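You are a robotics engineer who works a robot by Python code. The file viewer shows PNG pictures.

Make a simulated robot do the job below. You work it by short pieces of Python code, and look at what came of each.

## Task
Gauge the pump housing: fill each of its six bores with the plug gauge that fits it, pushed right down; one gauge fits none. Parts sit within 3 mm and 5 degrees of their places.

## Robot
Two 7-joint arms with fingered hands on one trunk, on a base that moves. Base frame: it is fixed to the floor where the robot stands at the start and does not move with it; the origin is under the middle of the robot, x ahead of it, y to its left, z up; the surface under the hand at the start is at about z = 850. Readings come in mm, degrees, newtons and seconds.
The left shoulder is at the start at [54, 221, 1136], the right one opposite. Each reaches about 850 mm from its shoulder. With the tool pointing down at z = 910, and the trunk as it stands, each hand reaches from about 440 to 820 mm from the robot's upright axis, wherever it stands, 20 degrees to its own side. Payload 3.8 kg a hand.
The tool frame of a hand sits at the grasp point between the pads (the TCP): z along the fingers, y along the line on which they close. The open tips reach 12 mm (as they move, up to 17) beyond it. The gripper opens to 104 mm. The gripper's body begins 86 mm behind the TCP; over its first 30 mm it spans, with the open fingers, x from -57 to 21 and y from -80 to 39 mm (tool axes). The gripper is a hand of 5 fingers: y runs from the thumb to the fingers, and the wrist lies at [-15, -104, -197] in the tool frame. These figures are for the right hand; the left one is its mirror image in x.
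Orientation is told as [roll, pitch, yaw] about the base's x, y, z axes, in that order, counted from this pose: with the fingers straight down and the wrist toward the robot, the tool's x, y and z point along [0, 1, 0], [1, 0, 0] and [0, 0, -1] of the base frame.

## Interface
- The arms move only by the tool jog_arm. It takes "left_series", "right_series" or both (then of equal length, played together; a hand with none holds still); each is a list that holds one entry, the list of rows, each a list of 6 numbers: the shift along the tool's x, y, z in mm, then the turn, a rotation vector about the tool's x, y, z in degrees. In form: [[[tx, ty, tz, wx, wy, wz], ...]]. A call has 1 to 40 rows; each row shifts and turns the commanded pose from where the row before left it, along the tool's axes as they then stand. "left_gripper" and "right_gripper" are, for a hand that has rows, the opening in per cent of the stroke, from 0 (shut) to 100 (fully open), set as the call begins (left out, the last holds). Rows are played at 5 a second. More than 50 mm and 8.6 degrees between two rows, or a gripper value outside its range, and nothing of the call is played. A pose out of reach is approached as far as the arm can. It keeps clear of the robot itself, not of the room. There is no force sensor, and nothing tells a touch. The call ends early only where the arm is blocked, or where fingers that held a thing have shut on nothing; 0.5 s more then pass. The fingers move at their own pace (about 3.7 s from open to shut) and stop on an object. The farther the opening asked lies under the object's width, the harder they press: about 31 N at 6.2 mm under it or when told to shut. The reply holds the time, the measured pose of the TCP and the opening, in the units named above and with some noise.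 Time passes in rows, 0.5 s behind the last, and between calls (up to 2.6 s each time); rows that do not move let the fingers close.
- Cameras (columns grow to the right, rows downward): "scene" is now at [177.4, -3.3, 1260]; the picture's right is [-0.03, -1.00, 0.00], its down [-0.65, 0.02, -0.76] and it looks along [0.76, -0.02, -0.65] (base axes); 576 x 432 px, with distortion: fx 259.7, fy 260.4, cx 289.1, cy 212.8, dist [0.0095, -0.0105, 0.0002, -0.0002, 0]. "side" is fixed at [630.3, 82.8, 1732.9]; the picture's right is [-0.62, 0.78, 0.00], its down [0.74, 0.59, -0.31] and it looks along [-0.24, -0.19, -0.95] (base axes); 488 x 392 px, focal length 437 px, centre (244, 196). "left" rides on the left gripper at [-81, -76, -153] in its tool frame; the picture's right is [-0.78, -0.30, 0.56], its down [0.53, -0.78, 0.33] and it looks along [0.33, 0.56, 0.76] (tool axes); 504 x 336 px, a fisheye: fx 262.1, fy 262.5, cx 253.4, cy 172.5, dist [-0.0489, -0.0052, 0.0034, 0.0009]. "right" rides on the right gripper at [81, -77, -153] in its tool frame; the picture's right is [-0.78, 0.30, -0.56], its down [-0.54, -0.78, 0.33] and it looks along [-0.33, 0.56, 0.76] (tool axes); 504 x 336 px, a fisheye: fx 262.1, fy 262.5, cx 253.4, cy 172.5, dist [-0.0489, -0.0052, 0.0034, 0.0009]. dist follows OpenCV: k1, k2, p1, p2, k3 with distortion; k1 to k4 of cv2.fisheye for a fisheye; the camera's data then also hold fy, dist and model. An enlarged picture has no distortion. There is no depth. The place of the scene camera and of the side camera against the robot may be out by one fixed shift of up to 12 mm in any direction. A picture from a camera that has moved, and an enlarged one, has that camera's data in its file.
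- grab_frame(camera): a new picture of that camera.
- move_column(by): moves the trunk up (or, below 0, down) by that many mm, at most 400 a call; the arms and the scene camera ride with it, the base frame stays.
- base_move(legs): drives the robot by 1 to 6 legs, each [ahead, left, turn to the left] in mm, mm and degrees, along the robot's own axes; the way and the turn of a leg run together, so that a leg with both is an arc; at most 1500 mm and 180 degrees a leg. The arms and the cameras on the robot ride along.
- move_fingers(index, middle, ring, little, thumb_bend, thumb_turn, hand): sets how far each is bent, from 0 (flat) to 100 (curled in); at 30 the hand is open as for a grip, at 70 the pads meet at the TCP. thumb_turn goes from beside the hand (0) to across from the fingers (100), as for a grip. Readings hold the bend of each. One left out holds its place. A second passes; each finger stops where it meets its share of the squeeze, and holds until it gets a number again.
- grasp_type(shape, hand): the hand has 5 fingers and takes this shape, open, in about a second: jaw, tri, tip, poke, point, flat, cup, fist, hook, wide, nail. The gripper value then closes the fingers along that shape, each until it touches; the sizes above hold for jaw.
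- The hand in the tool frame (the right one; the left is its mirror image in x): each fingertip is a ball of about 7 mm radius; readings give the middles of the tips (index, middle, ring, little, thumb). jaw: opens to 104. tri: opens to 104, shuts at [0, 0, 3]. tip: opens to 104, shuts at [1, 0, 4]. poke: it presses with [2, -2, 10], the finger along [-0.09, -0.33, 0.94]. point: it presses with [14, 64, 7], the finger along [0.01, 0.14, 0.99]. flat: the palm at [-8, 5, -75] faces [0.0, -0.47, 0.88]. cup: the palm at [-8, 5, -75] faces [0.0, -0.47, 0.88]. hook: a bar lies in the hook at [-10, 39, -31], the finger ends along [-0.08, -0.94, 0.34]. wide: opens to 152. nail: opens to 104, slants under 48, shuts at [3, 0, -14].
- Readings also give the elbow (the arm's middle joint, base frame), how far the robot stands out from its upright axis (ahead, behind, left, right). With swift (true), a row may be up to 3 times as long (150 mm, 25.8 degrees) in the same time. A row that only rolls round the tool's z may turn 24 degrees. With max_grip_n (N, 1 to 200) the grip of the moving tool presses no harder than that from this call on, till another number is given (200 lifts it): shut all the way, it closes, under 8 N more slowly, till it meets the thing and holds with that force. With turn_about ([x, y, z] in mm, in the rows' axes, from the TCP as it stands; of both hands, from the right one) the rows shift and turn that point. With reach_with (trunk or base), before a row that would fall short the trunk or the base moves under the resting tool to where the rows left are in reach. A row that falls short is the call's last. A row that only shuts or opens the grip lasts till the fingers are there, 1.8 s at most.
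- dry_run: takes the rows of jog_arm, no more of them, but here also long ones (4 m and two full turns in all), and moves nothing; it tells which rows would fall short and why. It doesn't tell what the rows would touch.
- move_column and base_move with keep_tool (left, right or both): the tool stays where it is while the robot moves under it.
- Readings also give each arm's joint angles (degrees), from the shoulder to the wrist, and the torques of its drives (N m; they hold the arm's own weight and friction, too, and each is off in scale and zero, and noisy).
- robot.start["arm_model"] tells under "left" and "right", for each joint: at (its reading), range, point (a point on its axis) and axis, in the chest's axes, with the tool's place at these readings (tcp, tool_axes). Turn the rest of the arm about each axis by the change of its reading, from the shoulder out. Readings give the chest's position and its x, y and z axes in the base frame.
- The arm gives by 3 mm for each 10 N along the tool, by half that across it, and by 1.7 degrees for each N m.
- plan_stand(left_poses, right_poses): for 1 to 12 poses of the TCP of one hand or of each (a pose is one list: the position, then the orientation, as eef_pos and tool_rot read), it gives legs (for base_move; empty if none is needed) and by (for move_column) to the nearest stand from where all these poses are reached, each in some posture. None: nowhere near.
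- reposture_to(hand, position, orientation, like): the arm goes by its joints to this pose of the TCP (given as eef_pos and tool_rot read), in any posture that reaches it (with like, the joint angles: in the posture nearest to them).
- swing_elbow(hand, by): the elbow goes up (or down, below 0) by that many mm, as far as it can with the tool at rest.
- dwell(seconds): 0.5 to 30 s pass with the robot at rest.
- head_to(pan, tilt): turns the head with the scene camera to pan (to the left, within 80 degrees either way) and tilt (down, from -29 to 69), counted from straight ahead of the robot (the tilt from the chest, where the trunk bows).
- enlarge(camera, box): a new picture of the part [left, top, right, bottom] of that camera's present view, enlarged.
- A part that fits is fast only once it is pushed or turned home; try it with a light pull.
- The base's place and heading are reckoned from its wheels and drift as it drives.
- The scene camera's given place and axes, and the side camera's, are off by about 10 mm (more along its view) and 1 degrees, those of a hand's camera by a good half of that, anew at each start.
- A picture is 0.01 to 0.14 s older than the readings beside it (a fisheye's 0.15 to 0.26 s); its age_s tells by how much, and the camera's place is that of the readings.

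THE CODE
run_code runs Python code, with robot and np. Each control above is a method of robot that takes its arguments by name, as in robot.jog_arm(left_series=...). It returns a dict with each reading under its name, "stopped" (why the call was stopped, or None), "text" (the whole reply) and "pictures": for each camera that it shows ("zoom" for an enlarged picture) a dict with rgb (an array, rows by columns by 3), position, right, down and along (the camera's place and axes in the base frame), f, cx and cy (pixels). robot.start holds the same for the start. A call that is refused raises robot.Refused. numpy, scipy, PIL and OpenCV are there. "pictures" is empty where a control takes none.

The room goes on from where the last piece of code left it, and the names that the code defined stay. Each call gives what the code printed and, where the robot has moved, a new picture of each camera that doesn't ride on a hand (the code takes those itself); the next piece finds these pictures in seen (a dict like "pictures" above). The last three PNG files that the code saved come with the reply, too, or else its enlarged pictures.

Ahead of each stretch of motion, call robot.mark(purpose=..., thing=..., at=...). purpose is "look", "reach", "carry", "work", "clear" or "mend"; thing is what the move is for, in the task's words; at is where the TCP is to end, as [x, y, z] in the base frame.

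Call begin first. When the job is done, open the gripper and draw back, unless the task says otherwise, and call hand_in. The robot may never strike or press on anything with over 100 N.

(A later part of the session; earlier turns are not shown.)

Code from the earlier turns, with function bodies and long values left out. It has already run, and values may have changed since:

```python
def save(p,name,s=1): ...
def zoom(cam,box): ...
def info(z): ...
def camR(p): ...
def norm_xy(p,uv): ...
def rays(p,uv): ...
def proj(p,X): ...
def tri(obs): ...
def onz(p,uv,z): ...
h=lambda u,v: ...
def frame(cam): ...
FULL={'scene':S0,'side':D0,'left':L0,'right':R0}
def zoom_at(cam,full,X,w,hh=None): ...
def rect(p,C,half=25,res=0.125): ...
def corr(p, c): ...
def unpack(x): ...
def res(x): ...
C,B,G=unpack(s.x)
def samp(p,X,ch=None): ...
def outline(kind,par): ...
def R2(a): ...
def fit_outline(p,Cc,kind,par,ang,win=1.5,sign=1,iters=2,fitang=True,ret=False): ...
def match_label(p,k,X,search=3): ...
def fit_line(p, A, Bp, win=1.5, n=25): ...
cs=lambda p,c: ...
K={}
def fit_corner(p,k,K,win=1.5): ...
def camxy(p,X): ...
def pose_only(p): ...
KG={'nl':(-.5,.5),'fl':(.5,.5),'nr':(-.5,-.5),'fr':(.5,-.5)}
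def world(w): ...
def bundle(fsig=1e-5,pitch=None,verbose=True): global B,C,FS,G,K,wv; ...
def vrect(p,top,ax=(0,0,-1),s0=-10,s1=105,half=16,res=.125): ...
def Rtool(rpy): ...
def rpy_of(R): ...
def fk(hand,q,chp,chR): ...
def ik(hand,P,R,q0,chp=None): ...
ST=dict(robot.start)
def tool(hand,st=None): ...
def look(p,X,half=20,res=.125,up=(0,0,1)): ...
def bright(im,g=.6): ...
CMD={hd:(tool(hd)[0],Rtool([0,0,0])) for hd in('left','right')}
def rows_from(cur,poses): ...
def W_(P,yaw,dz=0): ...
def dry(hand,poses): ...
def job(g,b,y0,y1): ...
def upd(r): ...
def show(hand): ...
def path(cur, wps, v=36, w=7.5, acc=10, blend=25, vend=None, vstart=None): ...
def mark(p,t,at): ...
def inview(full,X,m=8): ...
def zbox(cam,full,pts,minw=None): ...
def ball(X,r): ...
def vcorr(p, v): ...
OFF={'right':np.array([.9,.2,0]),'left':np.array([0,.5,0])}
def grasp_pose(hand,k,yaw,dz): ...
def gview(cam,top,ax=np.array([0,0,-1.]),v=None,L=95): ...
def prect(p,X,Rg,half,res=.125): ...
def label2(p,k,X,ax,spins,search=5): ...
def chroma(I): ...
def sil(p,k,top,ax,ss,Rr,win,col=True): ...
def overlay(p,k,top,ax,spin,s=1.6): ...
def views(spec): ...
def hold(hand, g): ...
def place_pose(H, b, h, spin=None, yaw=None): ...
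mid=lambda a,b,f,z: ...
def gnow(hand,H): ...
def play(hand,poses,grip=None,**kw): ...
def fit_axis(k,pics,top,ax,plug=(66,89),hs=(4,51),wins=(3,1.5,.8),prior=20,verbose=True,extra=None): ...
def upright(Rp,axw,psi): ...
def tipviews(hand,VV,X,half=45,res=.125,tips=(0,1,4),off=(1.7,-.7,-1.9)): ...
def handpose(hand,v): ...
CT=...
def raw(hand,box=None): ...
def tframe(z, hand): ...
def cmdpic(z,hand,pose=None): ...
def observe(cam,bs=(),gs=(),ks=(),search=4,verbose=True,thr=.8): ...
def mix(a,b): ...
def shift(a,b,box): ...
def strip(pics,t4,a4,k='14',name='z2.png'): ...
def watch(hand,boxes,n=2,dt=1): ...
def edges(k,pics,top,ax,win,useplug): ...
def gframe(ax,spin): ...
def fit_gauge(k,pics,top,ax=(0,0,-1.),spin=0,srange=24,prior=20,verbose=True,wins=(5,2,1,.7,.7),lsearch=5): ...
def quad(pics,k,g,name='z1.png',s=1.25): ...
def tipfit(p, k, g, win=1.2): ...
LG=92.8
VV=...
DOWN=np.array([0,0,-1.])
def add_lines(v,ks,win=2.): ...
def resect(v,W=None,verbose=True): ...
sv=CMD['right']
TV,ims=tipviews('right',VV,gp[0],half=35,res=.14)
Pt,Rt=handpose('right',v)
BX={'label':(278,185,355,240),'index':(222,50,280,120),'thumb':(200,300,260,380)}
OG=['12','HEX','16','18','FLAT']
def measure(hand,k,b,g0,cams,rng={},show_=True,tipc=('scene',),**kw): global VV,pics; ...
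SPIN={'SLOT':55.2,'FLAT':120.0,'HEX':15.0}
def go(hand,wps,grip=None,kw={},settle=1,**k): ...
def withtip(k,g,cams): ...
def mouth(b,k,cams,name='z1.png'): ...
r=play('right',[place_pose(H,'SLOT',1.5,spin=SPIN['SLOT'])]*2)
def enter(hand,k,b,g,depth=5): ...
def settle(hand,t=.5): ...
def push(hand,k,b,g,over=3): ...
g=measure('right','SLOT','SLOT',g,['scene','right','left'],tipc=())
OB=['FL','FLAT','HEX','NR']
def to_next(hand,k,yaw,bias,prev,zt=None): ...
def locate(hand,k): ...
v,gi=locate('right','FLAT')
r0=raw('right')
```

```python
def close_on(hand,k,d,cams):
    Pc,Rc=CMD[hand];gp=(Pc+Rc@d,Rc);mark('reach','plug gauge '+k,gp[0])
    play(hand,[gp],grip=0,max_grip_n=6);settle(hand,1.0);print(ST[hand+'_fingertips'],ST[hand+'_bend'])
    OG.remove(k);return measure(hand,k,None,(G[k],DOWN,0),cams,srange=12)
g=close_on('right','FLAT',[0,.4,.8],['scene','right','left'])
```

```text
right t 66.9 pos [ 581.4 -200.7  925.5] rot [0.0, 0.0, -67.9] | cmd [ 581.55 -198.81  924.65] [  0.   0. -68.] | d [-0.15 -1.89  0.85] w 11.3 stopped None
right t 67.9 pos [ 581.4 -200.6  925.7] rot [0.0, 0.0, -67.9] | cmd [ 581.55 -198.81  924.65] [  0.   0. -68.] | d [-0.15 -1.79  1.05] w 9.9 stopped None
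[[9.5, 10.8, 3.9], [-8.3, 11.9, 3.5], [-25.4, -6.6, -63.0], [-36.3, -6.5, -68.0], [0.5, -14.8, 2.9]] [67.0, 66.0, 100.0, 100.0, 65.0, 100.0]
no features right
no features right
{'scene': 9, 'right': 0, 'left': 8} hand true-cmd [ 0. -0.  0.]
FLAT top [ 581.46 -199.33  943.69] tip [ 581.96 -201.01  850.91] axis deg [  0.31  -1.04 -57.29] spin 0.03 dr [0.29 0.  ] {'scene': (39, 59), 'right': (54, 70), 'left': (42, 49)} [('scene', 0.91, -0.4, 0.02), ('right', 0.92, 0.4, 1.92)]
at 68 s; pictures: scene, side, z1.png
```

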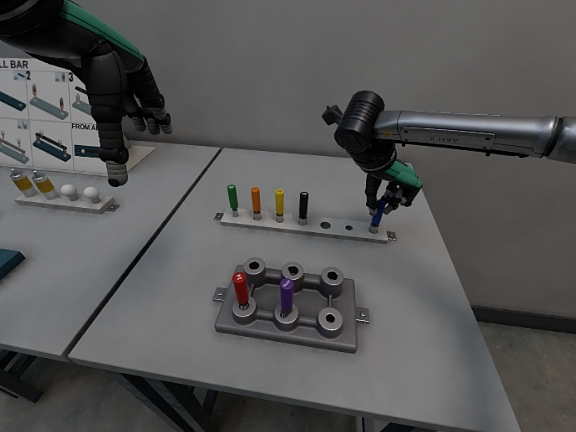

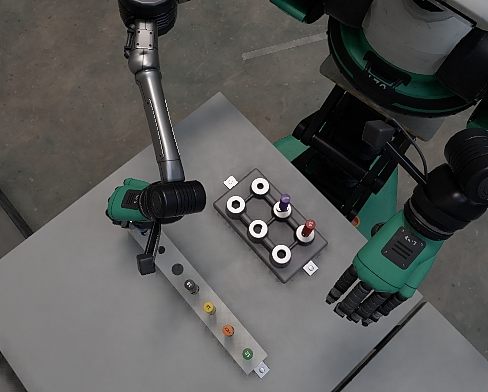

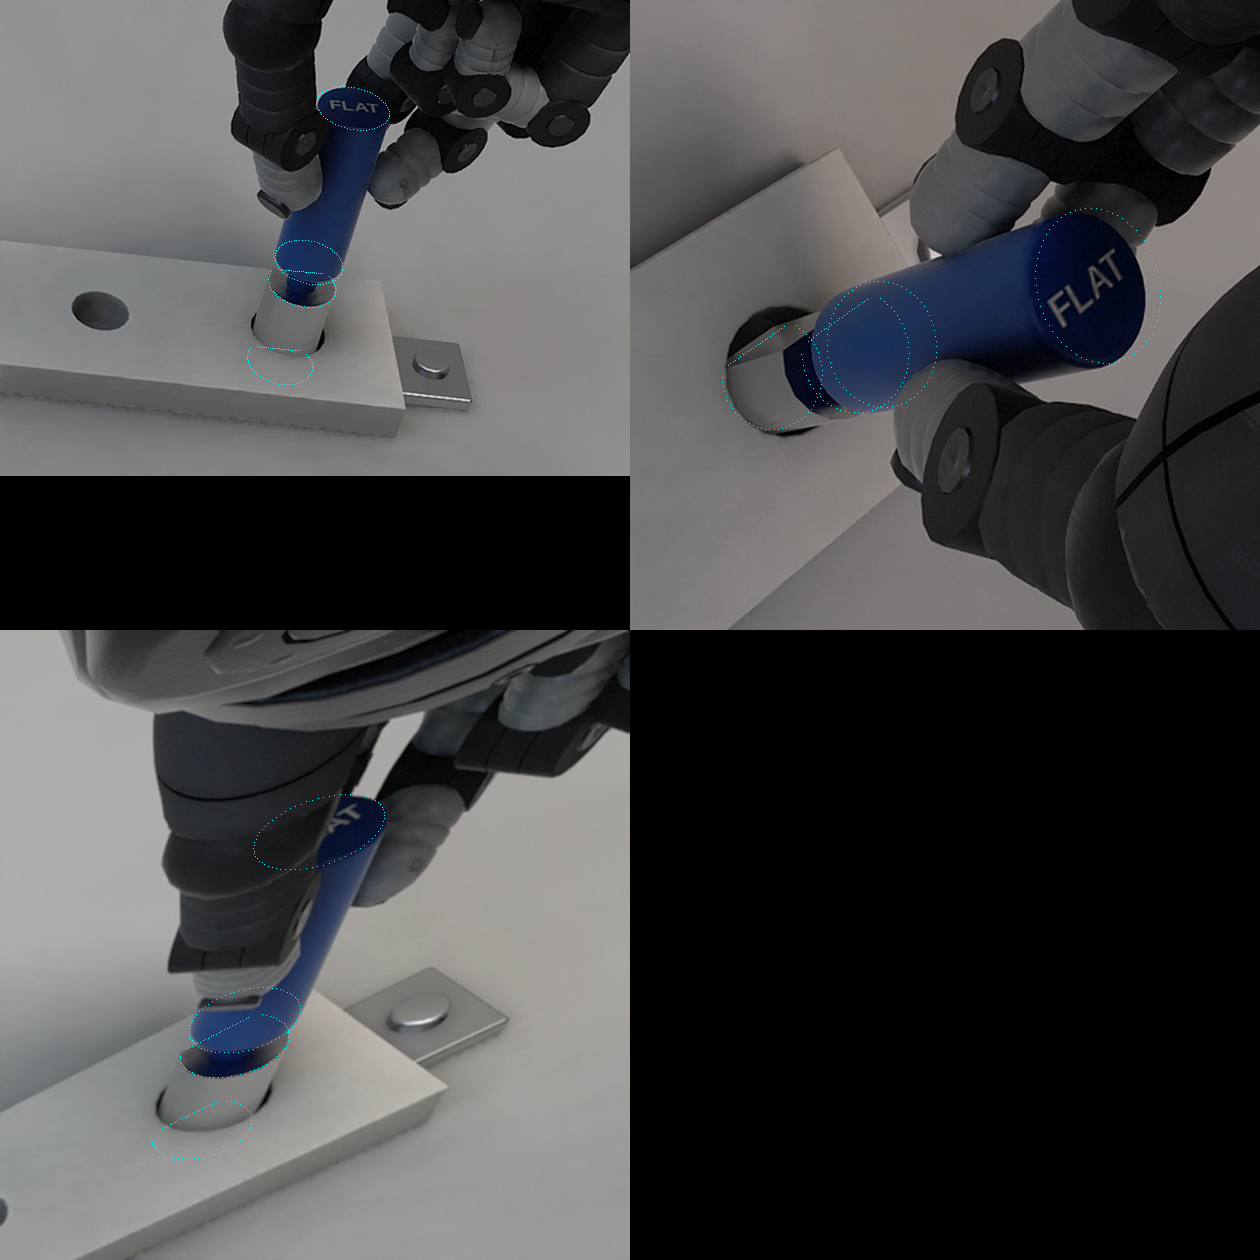

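```python
def carry(hand,k,b,g,bias0,bias1,spin=None,yaw=None,zt=None,h=6,via=None):
    P,R=CMD[hand];H=hold(hand,(g[0]-bias0,g[1],g[2]));hv=place_pose(H,b,h,spin=spin,yaw=yaw);hv=(hv[0]-bias1,hv[1])
    zt=hv[0][2]+(zt or 12)
    wps=[(P+[0,0,42],R),mid(CMD[hand],hv,.3,zt),mid(CMD[hand],hv,.95,zt),hv]
    if via is not None: wps=via(P,R,hv,zt)
    ps=path(CMD[hand],wps,v=26,w=7,acc=6,blend=18,vstart=(7,12));t=dry(hand,ps+[(hv[0]-[0,0,32],hv[1])]);print(len(ps),hv[0],rpy_of(hv[1]),t.split('\n')[0]);assert t.startswith('every')
    mark('carry','plug gauge '+k,hv[0]-[0,0,h+20]);play(hand,ps);settle(hand);print(ST[hand+'_fingertips'],ST[hand+'_joint angles'])
    g=gnow(hand,H);return g[0]+bias1,g[1],g[2]
a=np.array([0,-.011,-1]);g=(np.array([581.2,-199.3,944.45]),a/np.linalg.norm(a),0.)
g=carry('right','FLAT','FLAT',g,np.array([-1.5,-.8,1.]),np.array([-.6,-1.0,1.]),spin=SPIN['FLAT'])
g=measure('right','FLAT','FLAT',g,['scene','right','left','side'],tipc=('scene','right','left'),wins=(4,2,1,.7,.7))
```

```text
24 [443.56 -18.22 986.06] [ 0.24  0.58 52.  ] every row is in reach
right t 73.0 pos [443.4 -19.1 986.3] rot [0.3, 0.6, 52.3] | cmd [443.56 -18.22 986.06] [ 0.24  0.58 52.  ] | d [-0.16 -0.88  0.24] w 10.9 stopped None
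right t 73.5 pos [443.3 -19.2 986.4] rot [0.3, 0.5, 52.2] | cmd [443.56 -18.22 986.06] [ 0.24  0.58 52.  ] | d [-0.26 -0.98  0.34] w 10.7 stopped None
[[7.9, 10.1, 3.5], [-8.6, 10.6, 3.8], [-25.3, -4.2, -65.4], [-36.6, -5.2, -70.3], [0.5, -14.8, 2.9]] [109.4, 47.4, -91.9, 120.7, -95.4, 57.5, -154.8]
resect right GBBBK 3 [ 0.08  1.38 -0.92  0.23  0.03 -0.14] cost 1.9
{'scene': 6, 'right': 5, 'left': 7, 'side': 9} hand true-cmd [-0.28 -0.86  0.52]
FLAT top [ 441.42  -18.76 1006.15] tip [440.33 -19.43 913.36] axis deg [ -0.67  -0.41 -57.29] spin 120.31 dr [-0.01  0.  ] {'scene': (54, 76), 'right': (45, 65), 'left': (45, 60), 'side': (1, 2)} [('scene', 0.93, 120.3, 0.06), ('right', 0.92, 120.4, 0.03), ('left', 0.92, 120.3, 0.18)]
tip - bore [-1.96 -1.16  6.29] {'scene': (array([ 0.24, -0.18]), 40, 43), 'right': (array([ 0.11, -0.12]), 36, 44), 'left': (array([ 0.18, -0.23]), 29, 34)}
at 74 s; pictures: scene, side, z1.png
```

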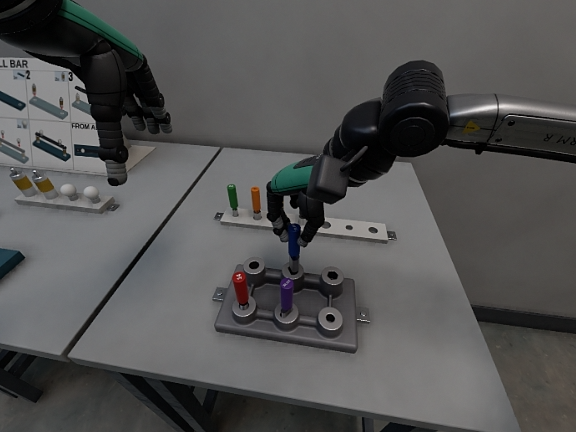

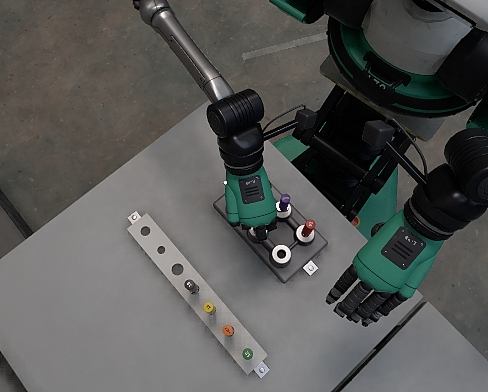

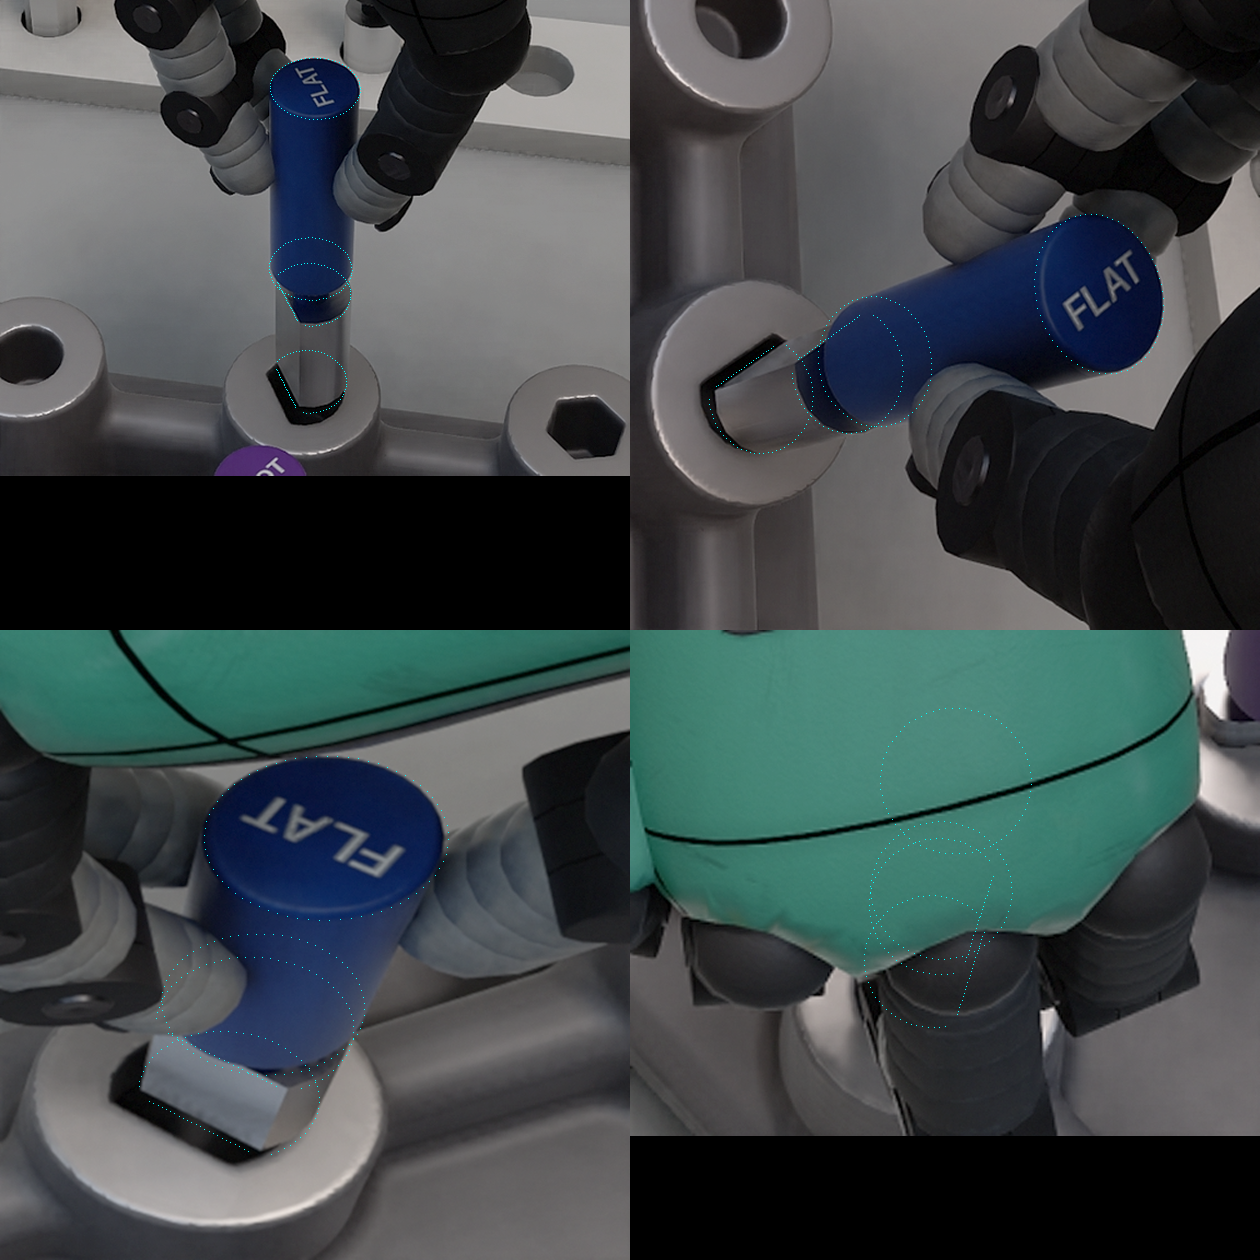

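```python
def approach(hand,k,b,g,cams,tc,h=1.6):
    g=withtip(k,g,tc);H=hold(hand,g)
    go(hand,[place_pose(H,b,h,spin=SPIN.get(k,g[2]))],v=4,acc=3,settle=0);settle(hand)
    g=measure(hand,k,b,gnow(hand,H),cams,tipc=tc,show_=False)
    g=withtip(k,g,tc);e=g[0]+LG*g[1]-B[b];print('error',e,np.degrees(g[1]));mouth(b,k,['scene',hand],'z2.png');return g,e
def finish(hand,k,b,g,cams):
    g=enter(hand,k,b,g)
    g=measure(hand,k,b,g,cams,tipc=(),show_=False);e=g[0]+LG*g[1]-B[b]
    if e[2]<-3 and np.linalg.norm(e[:2])<1.3:
        g=push(hand,k,b,g,over=2.5);g=measure(hand,k,b,g,cams,tipc=(),show_=False)
    else: print('NOT ENTERED')
    mouth(b,k,['scene',hand],'z3.png');return g
cams=['scene','right','left']
g,e=approach('right','FLAT','FLAT',g,cams,cams)
if np.linalg.norm(e[:2])<1.0: g=finish('right','FLAT','FLAT',g,cams)
```

```text
right t 74.4 pos [445.  -18.7 982.7] rot [0.2, -0.2, 51.8] | cmd [444.63 -17.56 981.41] [ 0.12 -0.17 51.69] | d [ 0.37 -1.14  1.29] w 10.7 stopped None
right t 74.9 pos [444.9 -18.7 982.8] rot [0.2, -0.2, 51.8] | cmd [444.63 -17.56 981.41] [ 0.12 -0.17 51.69] | d [ 0.27 -1.14  1.39] w 10.7 stopped None
resect right GBBBK 3 [ 0.09  0.8  -0.88  0.06  0.05  0.03] cost 1.2
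{'scene': 6, 'right': 5, 'left': 6} hand true-cmd [-0.37 -0.82  0.56]
FLAT top [ 442.29  -18.23 1001.49] tip [441.91 -18.2  908.69] axis deg [ -0.24   0.02 -57.3 ] spin 119.74 dr [0.02 0.  ] {'scene': (57, 73), 'right': (55, 68), 'left': (44, 57)} [('scene', 0.92, 119.8, 0.07), ('right', 0.92, 119.7, 0.1), ('left', 0.92, 119.7, 0.28)]
tip - bore [-0.38  0.08  1.62] {'scene': (array([0.1 , 0.01]), 38, 43), 'right': (array([ 0.12, -0.16]), 38, 44), 'left': (array([ 0.28, -0.16]), 33, 33)}
error [-0.22 -0.02  1.62] [ -0.13  -0.04 -57.3 ]
right t 76.1 pos [444.6 -18.9 975.8] rot [0.3, -0.2, 51.8] | cmd [444.85 -17.54 974.79] [ 0.12 -0.17 51.69] | d [-0.25 -1.36  1.01] w 10.7 stopped None
in-hand change (array([-0.,  0.]), np.float32(0.022510288)) [9.37, -1.02, 10.08, -0.75, -0.14, -0.65, -0.15]
resect right GBBBK 4 [ 0.06  0.54 -0.95  0.04  0.04  0.03] cost 1.2
{'scene': 6, 'right': 5, 'left': 6} hand true-cmd [-0.46 -0.64  0.65]
FLAT top [442.55 -18.11 994.86] tip [442.05 -18.08 902.06] axis deg [ -0.31   0.02 -57.29] spin 119.72 dr [0.02 0.  ] {'scene': (58, 77), 'right': (46, 68), 'left': (41, 57)} [('scene', 0.93, 119.7, 0.1), ('right', 0.92, 119.7, 0.01), ('left', 0.92, 119.7, 0.42)]
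tip - bore [-0.24  0.2  -5.01] {}
right t 77.7 pos [445.7 -18.9 960.8] rot [0.1, -0.3, 51.6] | cmd [444.75 -17.66 956.89] [ 0.12 -0.17 51.69] | d [ 0.95 -1.24  3.91] w 10.7 stopped None
right t 78.2 pos [445.7 -18.9 960.8] rot [0.1, -0.3, 51.6] | cmd [444.75 -17.66 956.89] [ 0.12 -0.17 51.69] | d [ 0.95 -1.24  3.91] w 10.7 stopped None
in-hand change (array([ 0.33, -0.13]), np.float32(-0.28582692))
torque change [-1.25  0.51 -2.09  0.56 -0.01  0.24  0.05] [[7.9, 10.1, 3.5], [-8.6, 10.6, 3.8], [-25.3, -4.2, -65.4], [-36.6, -5.2, -70.3], [0.5, -14.8, 2.9]]
resect right BBB 3 [ 1.42 -0.41 -1.98  0.08  0.04  0.06] cost 2.1
{'scene': 6, 'right': 3, 'left': 6} hand true-cmd [ 0.08 -0.21  2.53]
FLAT top [442.66 -17.81 979.77] tip [442.3  -17.87 886.98] axis deg [ -0.22  -0.04 -57.3 ] spin 119.76 dr [0. 0.] {'scene': (59, 77), 'right': (53, 67), 'left': (41, 55)} [('scene', 0.93, 119.7, 0.13), ('right', 0.92, 119.8, 0.06), ('left', 0.91, 119.8, 0.22)]
tip - bore [  0.01   0.4  -20.09] {}
at 78 s; pictures: scene, side, z2.png, z3.png
```

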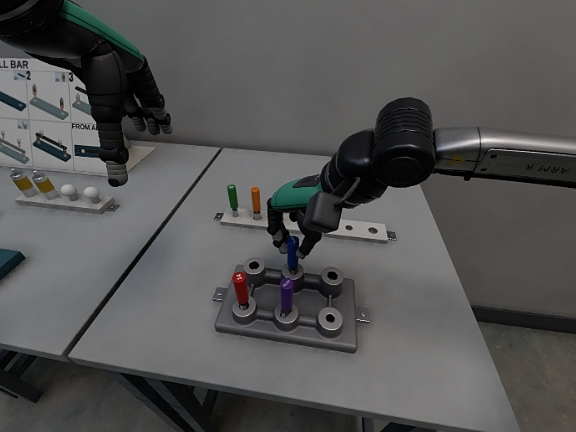

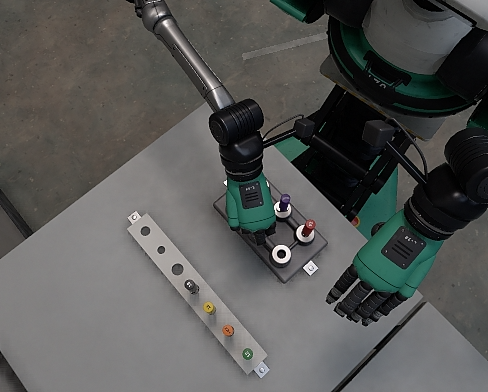

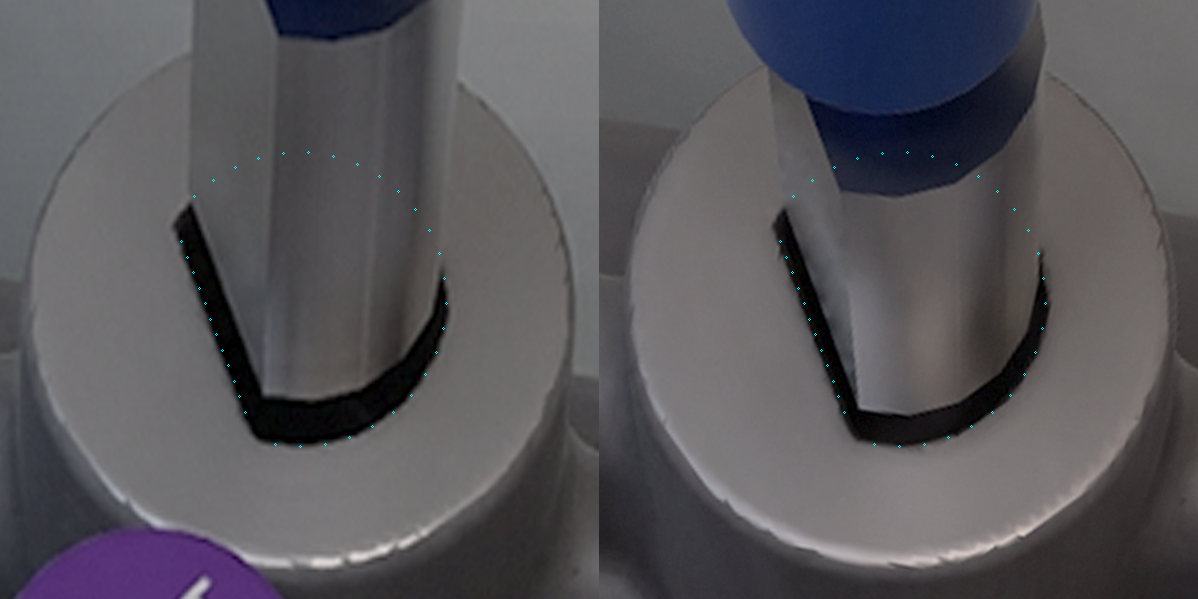

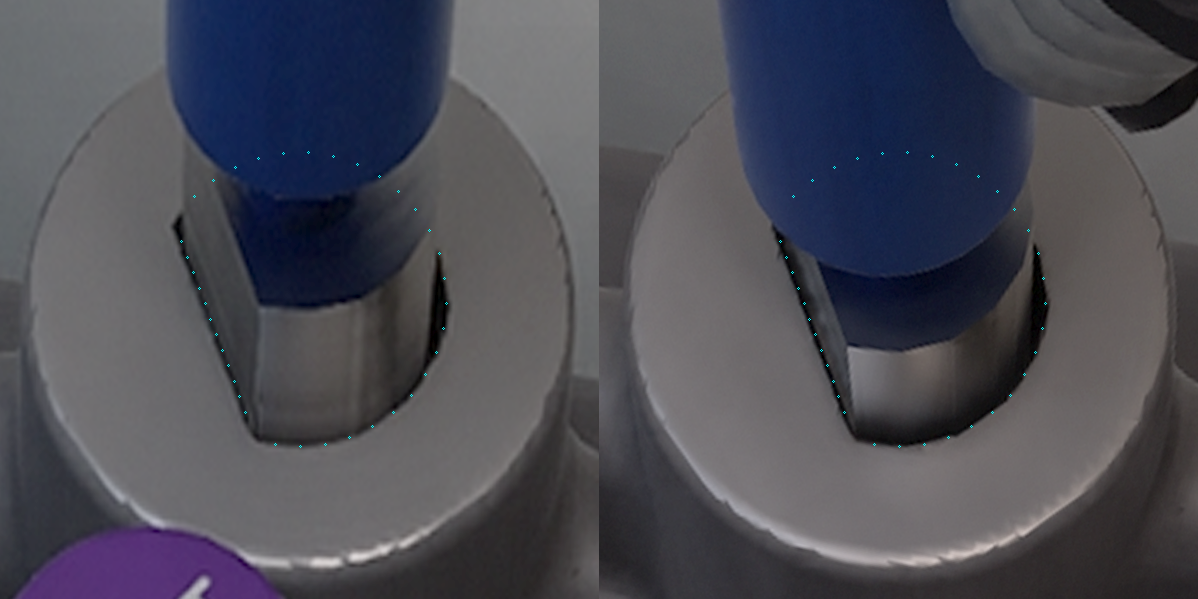

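```python
OB=['FL','HEX','NR']
q=vcorr({},VV['left']);Pl,Rl=CMD['left'];CT['left']=(Rl.T@(q['position']-Pl),Rl.T@camR(q));print(CT['left'][0],ST['left_eef_pos'])
OFF['left']=np.array([1.,0,0])
P,R=CMD['right'];park=(np.array([490,-260,1080.]),Rtool([0,0,45]))
pr=path(CMD['right'],[(P+[0,0,60],R),park],v=34,w=8,acc=8,blend=18)
gp=grasp_pose('left','12',-22,-19)
pl_=path(CMD['left'],[(gp[0]+[0,0,62],gp[1]),gp],v=30,w=8,acc=8,blend=18,vend=(12,32))
n=max(len(pr),len(pl_));pr=pr+pr[-1:]*(n-len(pr));pl_=pl_+pl_[-1:]*(n-len(pl_))
args=dict(right_series=[rows_from(CMD['right'],pr)],left_series=[rows_from(CMD['left'],pl_)])
t=robot.dry_run(**args)['text'];print(n,t);assert t.startswith('every')
mark('clear','plug gauge FLAT',park[0]);play('right',[CMD['right']],grip=34)
mark('reach','plug gauge 12',gp[0])
upd(robot.grasp_type(shape='tri',hand='left'))
r=robot.jog_arm(**args,left_gripper=36);upd(r);CMD['right']=pr[-1];CMD['left']=pl_[-1];show('right');assert not r['stopped']
settle('left');print(ST['left_fingertips'],ST['left_joint angles'])
v,gi=locate('left','12');Pt,Rt=handpose('left',v)
VV={'scene':resect(observe('scene',OB,OG,['nl','nr'],verbose=False)),'left':v,'right':resect(add_lines(resect(observe('right',OB,OG,list(KG),verbose=False,search=5)),OG)),'side':resect(observe('side',OB,OG,list(KG),verbose=False))}
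sv=CMD['left'];CMD['left']=(Pt,Rt);TV,ims=tipviews('left',VV,gp[0],half=42,res=.14,off=(0,0,-1));CMD['left']=sv
save(np.vstack([np.hstack(ims[:2]),np.hstack(ims[2:])]),'z1.png')
```

```text
[ -81.64  -74.22 -152.32] [445.7, 153.2, 1124.9]
15 right hand would fall short: row 9, 10, 11, 12, 13 (row 9: joint 7 at its end (1 is at the shoulder); short by 20.0 mm and 2.0 degrees; another posture of the arm reaches the last pose; with reach_with the robot looks for a place from which the rows are in reach)
left fingertips at the last pose, as now bent (base frame): [[683.0, 79.0, 922.0], [690.0, 95.0, 921.0], [698.0, 110.0, 925.0], [700.0, 125.0, 944.0], [577.0, 128.0, 923.0]]
right fingertips at the last pose, as now bent (base frame): [[492.0, -248.0, 1077.0], [504.0, -260.0, 1077.0], [505.0, -281.0, 1147.0], [513.0, -291.0, 1151.0], [480.0, -272.0, 1078.0]]
Traceback (most recent call last):
  File "code65", line 11, in <module>
    t=robot.dry_run(**args)['text'];print(n,t);assert t.startswith('every')
                                                      ~~~~~~~~~~~~^^^^^^^^^
AssertionError
at 78 s; pictures: scene, side
```

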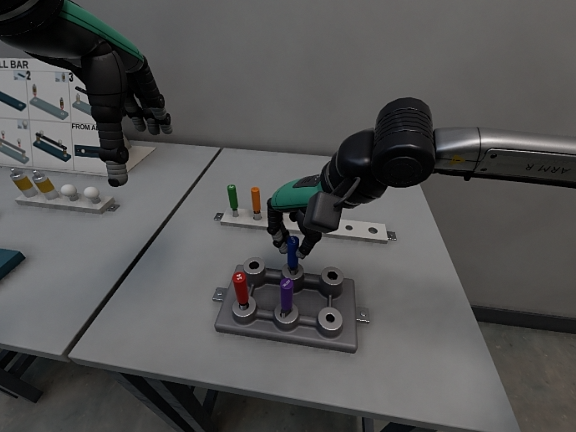

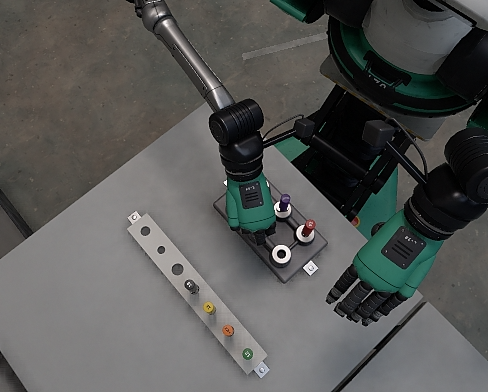

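```python
P,R=CMD['right'];park=(np.array([470,-265,1085.]),Rtool([0,0,15]))
print(proj(cmdpic(FULL['right'],'right',park),[B['NR'],B['NR']+[0,0,90],B['HEX'],B['FL'],K['nr'],G['18']]))
pr=path(CMD['right'],[(P+[0,0,60],R),park],v=34,w=8,acc=8,blend=18)
pl_=path(CMD['left'],[(gp[0]+[0,0,62],gp[1]),gp],v=30,w=8,acc=8,blend=18,vend=(12,32))
n=max(len(pr),len(pl_));pr=pr+pr[-1:]*(n-len(pr));pl_=pl_+pl_[-1:]*(n-len(pl_))
args=dict(right_series=[rows_from(CMD['right'],pr)],left_series=[rows_from(CMD['left'],pl_)])
t=robot.dry_run(**args)['text'];print(n,t.split('\n')[0]);assert t.startswith('every')
mark('clear','plug gauge FLAT',park[0]);play('right',[CMD['right']],grip=34)
mark('reach','plug gauge 12',gp[0])
upd(robot.grasp_type(shape='tri',hand='left'))
r=robot.jog_arm(**args,left_gripper=36);upd(r);CMD['right']=pr[-1];CMD['left']=pl_[-1];show('right');assert not r['stopped']
settle('left');print(ST['left_fingertips'],ST['left_joint angles'])
v,gi=locate('left','12');Pt,Rt=handpose('left',v)
VV={'scene':resect(observe('scene',OB,OG,['nl','nr'],verbose=False)),'left':v,'right':resect(add_lines(resect(observe('right',OB,OG,list(KG),verbose=False,search=5)),OG)),'side':resect(observe('side',OB,OG,list(KG),verbose=False))}
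sv=CMD['left'];CMD['left']=(Pt,Rt)
try: TV,ims=tipviews('left',VV,gp[0],half=42,res=.14,off=(0,0,-1))
finally: CMD['left']=sv
save(np.vstack([np.hstack(ims[:2]),np.hstack(ims[2:])]),'z1.png')
```

```text
[[ 28.32 193.58]
 [  9.7  170.29]
 [ 63.52 164.43]
 [ 33.79  91.47]
 [181.39 192.47]
 [145.12  65.1 ]]
15 every row is in reach
right t 79.9 pos [444.2 -18.3 958. ] rot [0.2, -0.2, 51.6] | cmd [444.75 -17.66 956.89] [ 0.12 -0.17 51.69] | d [-0.55 -0.64  1.11] w 35.0 stopped None
right t 84.3 pos [ 469.8 -265.4 1086. ] rot [-0.3, -0.1, 15.1] | cmd [ 470. -265. 1085.] [ 0.  0. 15.] | d [-0.2 -0.4  1. ] w 35.0 stopped None
left t 84.8 pos [632.3 105.5 924.7] rot [0.0, 0.1, -22.1] | cmd [632.53 106.98 925.45] [  0.   0. -22.] | d [-0.23 -1.48 -0.75] w 37.8 stopped None
[[-8.7, 25.2, 4.1], [8.8, 25.0, 3.9], [25.6, -7.3, -55.4], [36.6, -8.0, -61.3], [0.2, -27.2, 2.7]] [74.7, 33.9, -58.2, 87.2, 54.3, -71.5, 23.0]
resect left GGGGK 9 [ 0.57 -1.07  0.7  -0.09 -0.    0.07] cost 5.6
true-cmd [ 0.53 -0.87 -0.51] [  0.07   0.09 -22.  ] gauge in tool [  1.63  -0.85 -19.51] ['12', 'HEX', '16', '18', 'fr']
resect scene GGGGBBBK 0 [-0.21 -0.13 -0.24 -0.01  0.02  0.  ] cost 1.5
resect right GGGGBBK 0 [ 0.67  0.45  0.42  0.07  0.33 -0.23] cost 3.2
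resect right GGGGBBK 9 [ 0.09  0.66  0.17  0.09  0.42 -0.21] cost 4.7
resect side GGGBBBKK 0 [-0.04 -0.06 -0.1   0.    0.01 -0.  ] cost 1.3
at 85 s; pictures: scene, side, z1.png
```

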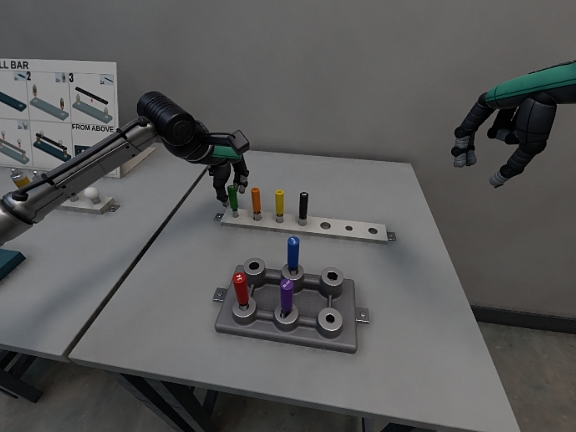

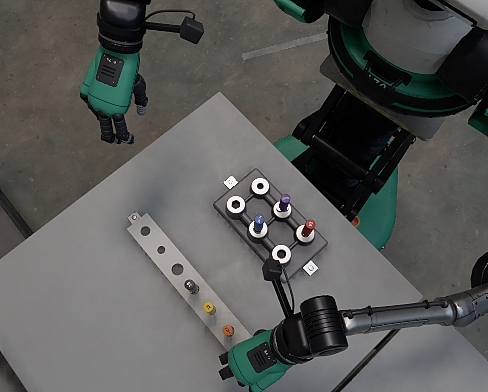

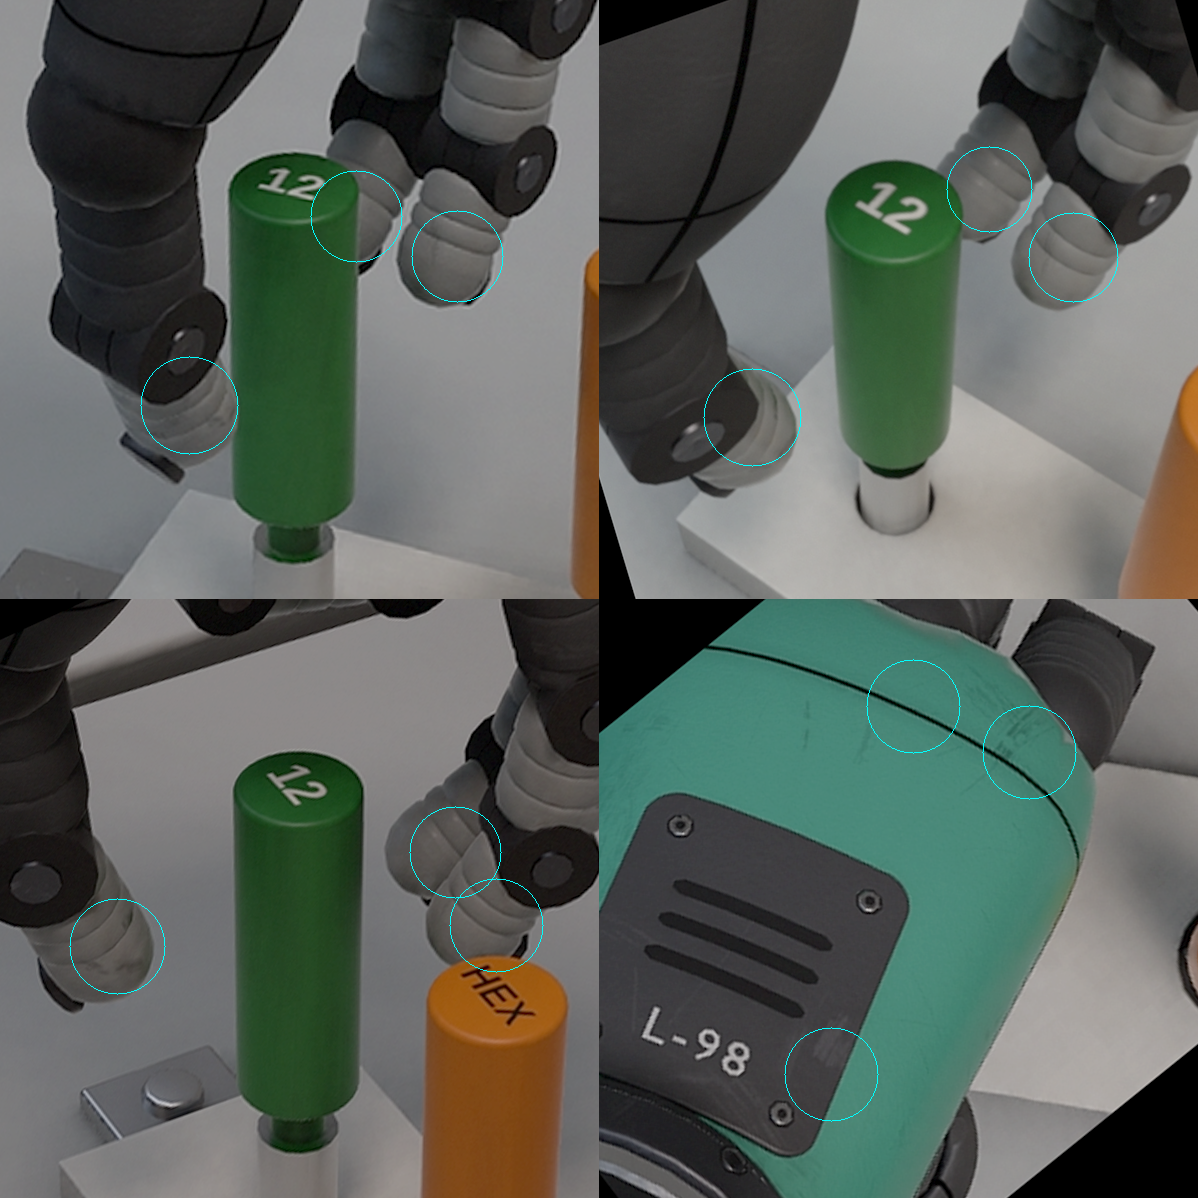

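```python
Tt={}
for nm,o in {'i':[(445,262),(460,265),(473,329)],'m':[(349,220),(378,196),(432,253)],'t':[(187,415),(143,436),(103,351)]}.items():
    X,e=tri([(TV[c],uv) for c,uv in zip(['scene','left','right'],o)]);Tt[nm]=Rt.T@(X-Pt);print(nm,Tt[nm],e)
print('centre',((Tt['i']+Tt['m'])/2+Tt['t'])/2,'gauge',gi)
# same check as for the right hand: gauge and tips in the mirrored hand picture
l0=raw('left');save(np.hstack([bright(l0['rgb'],.7)[:,::-1],bright(r0['rgb'],.7)]),'z1.png',1.3)
```

```text
i [-8.87 21.94  2.4 ] [0.1, 0.2, 0.3]
m [ 7.64 21.3   1.1 ] [0.1, 0.3, 0.2]
t [ -1.6  -30.     0.82] [0.1, 0.3, 0.4]
centre [-1.11 -4.19  1.29] gauge [  1.63  -0.85 -19.51]
at 85 s; pictures: z1.png
```

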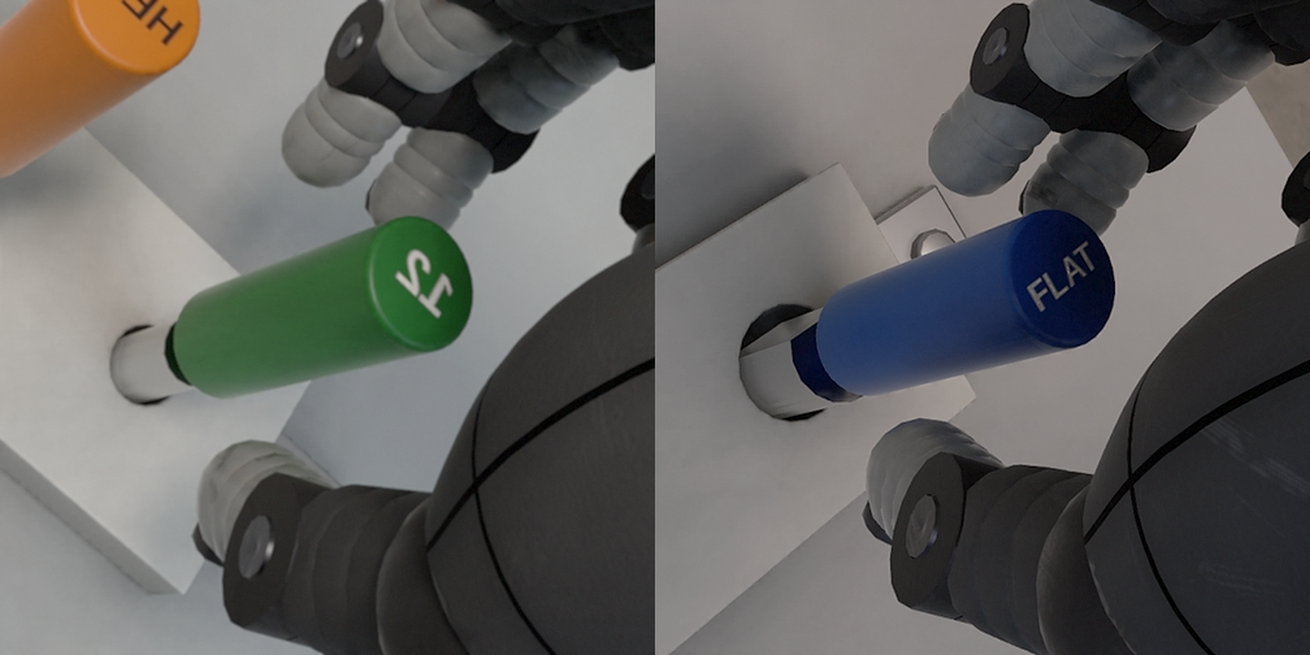

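```python
OFF['left']=np.array([-.9,-2.3,0]);BX['label']=(504-355,185,504-278,240)
g=close_on('left','12',[2.5,1.45,.5],['scene','left','right'])
```

```text
left t 85.4 pos [634.9 107.5 924.9] rot [0.0, 0.1, -22.1] | cmd [634.81 108.76 924.95] [  0.   0. -22.] | d [ 0.09 -1.26 -0.05] w 29.4 stopped None
left t 86.8 pos [634.8 107.5 924.8] rot [0.0, 0.1, -22.1] | cmd [634.81 108.76 924.95] [  0.   0. -22.] | d [-0.01 -1.26 -0.15] w 10.1 stopped None
[[-7.7, 12.2, 5.2], [9.0, 8.6, 4.1], [24.6, -6.9, -60.1], [35.8, -7.4, -66.1], [0.3, -15.6, 2.9]] [66.0, 69.0, 98.0, 100.0, 64.0, 100.0]
resect left GGGK 6 [ 0.97 -0.92  0.69 -0.09 -0.14 -0.01] cost 3.4
{'scene': 7, 'left': 4, 'right': 6} hand true-cmd [ 0.43 -0.74 -0.56]
12 top [629.9  107.11 944.66] tip [633.17 109.06 851.94] axis deg [  2.02   1.2  -57.25] spin -0.24 dr [0.02 0.04] {'scene': (82, 102), 'left': (58, 110), 'right': (97, 120)} [('scene', 0.98, -0.5, 0.13), ('left', 0.98, -0.1, 0.11), ('right', 0.99, -0.2, 0.03)]
at 87 s; pictures: scene, side, z1.png
```

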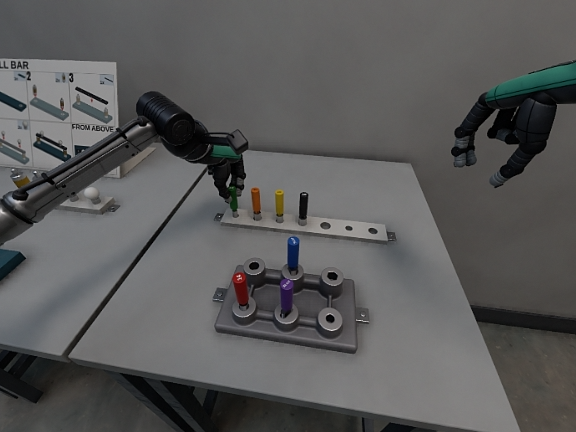

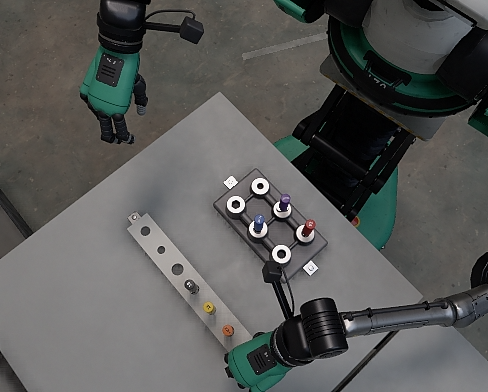

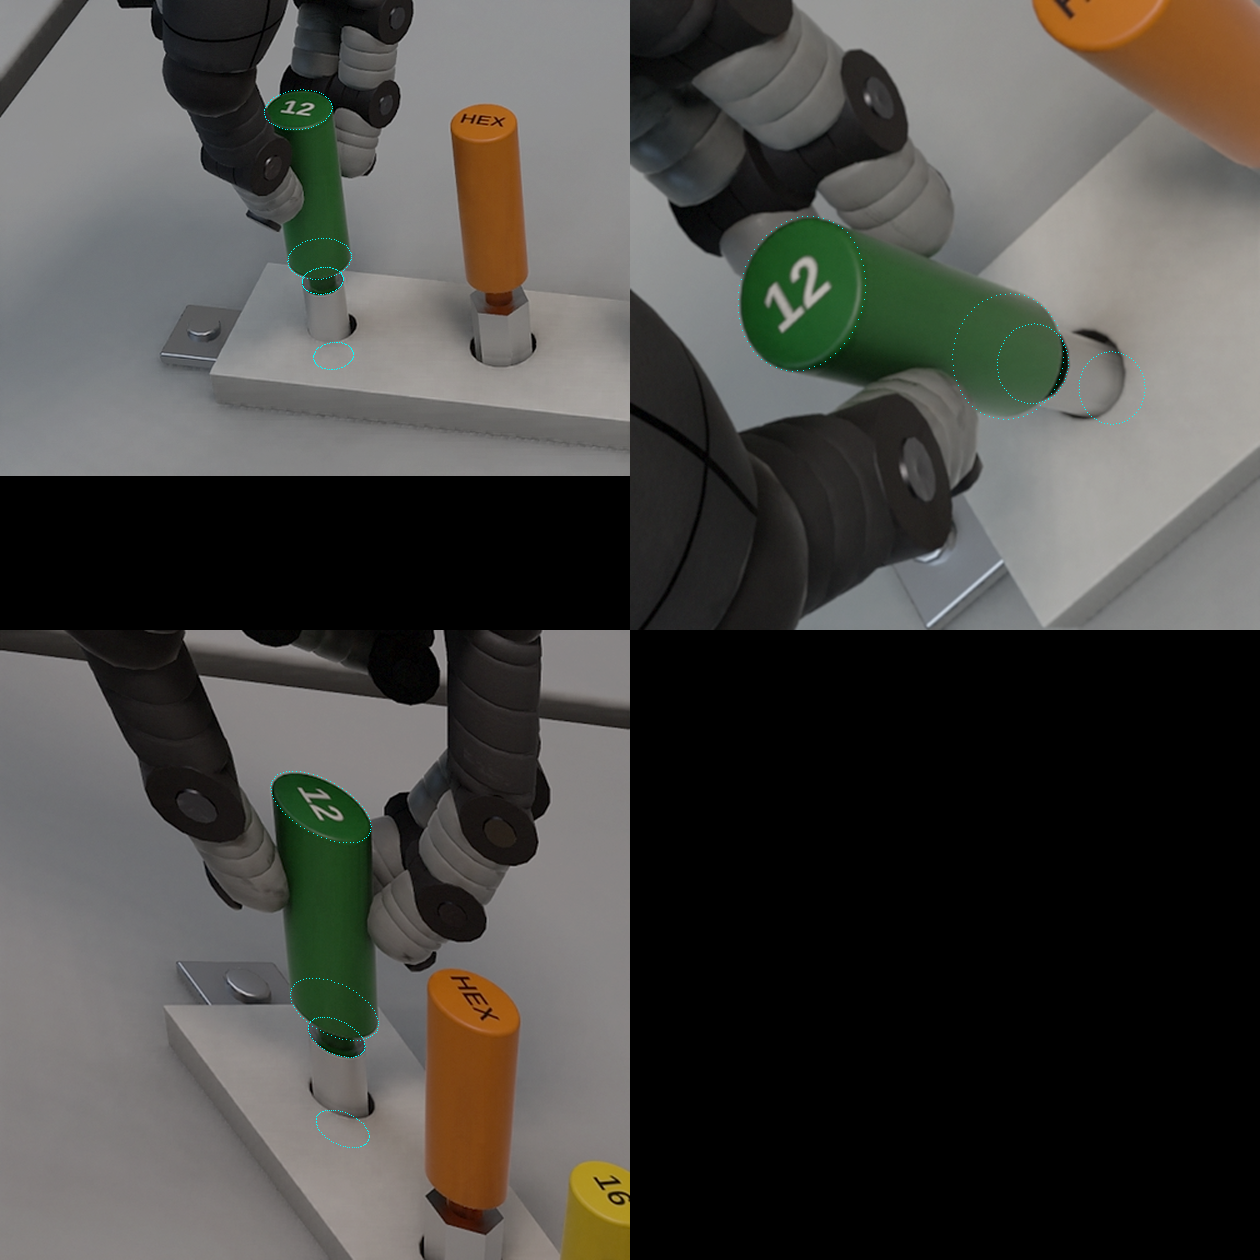

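```python
BL={'label':(150,180,230,260),'index':(504-280,50,504-222,120),'thumb':(504-260,300,504-200,380)}
la_=raw('left');watch('left',BL,2,.7);print(ST['left_fingertips'],ST['left_bend']);lb_=raw('left')
save(np.hstack([bright(lb_['rgb'],.7),mix(la_,lb_)]),'z1.png',1.2)
g=measure('left','12',None,g,['scene','left','right'],show_=False)
Pt,Rt=handpose('left',VV['left']);print(Rt.T@(g[0]+21*g[1]-Pt))
```

```text
87.5 10.0 [25.4, -5.7, -63.4] {'label': array([0.32, 0.14]), 'index': array([0.17, 0.97]), 'thumb': array([0.03, 0.07])}
88.2 10.0 [25.3, -4.4, -65.6] {'label': array([-0.01, -0.  ]), 'index': array([-0., -0.]), 'thumb': array([-0., -0.])}
[[-7.7, 12.2, 5.2], [9.0, 8.6, 4.1], [25.3, -4.4, -65.6], [37.1, -5.3, -70.0], [0.3, -15.6, 2.9]] [66.0, 69.0, 100.0, 100.0, 64.0, 100.0]
resect left GGGK 6 [ 0.85 -0.97  0.4  -0.07 -0.15 -0.03] cost 3.7
{'scene': 7, 'left': 4, 'right': 6} hand true-cmd [ 0.4  -0.78 -0.23]
12 top [629.76 107.11 944.65] tip [631.93 108.89 851.89] axis deg [  1.34   1.1  -57.27] spin -0.67 dr [0.01 0.02] {'scene': (83, 101), 'left': (85, 109), 'right': (98, 116)} [('scene', 0.98, -0.8, 0.05), ('left', 0.98, -0.5, 0.04), ('right', 0.99, -0.7, 0.02)]
[-2.28 -4.43  1.05]
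at 88 s; pictures: scene, side, z1.png
```

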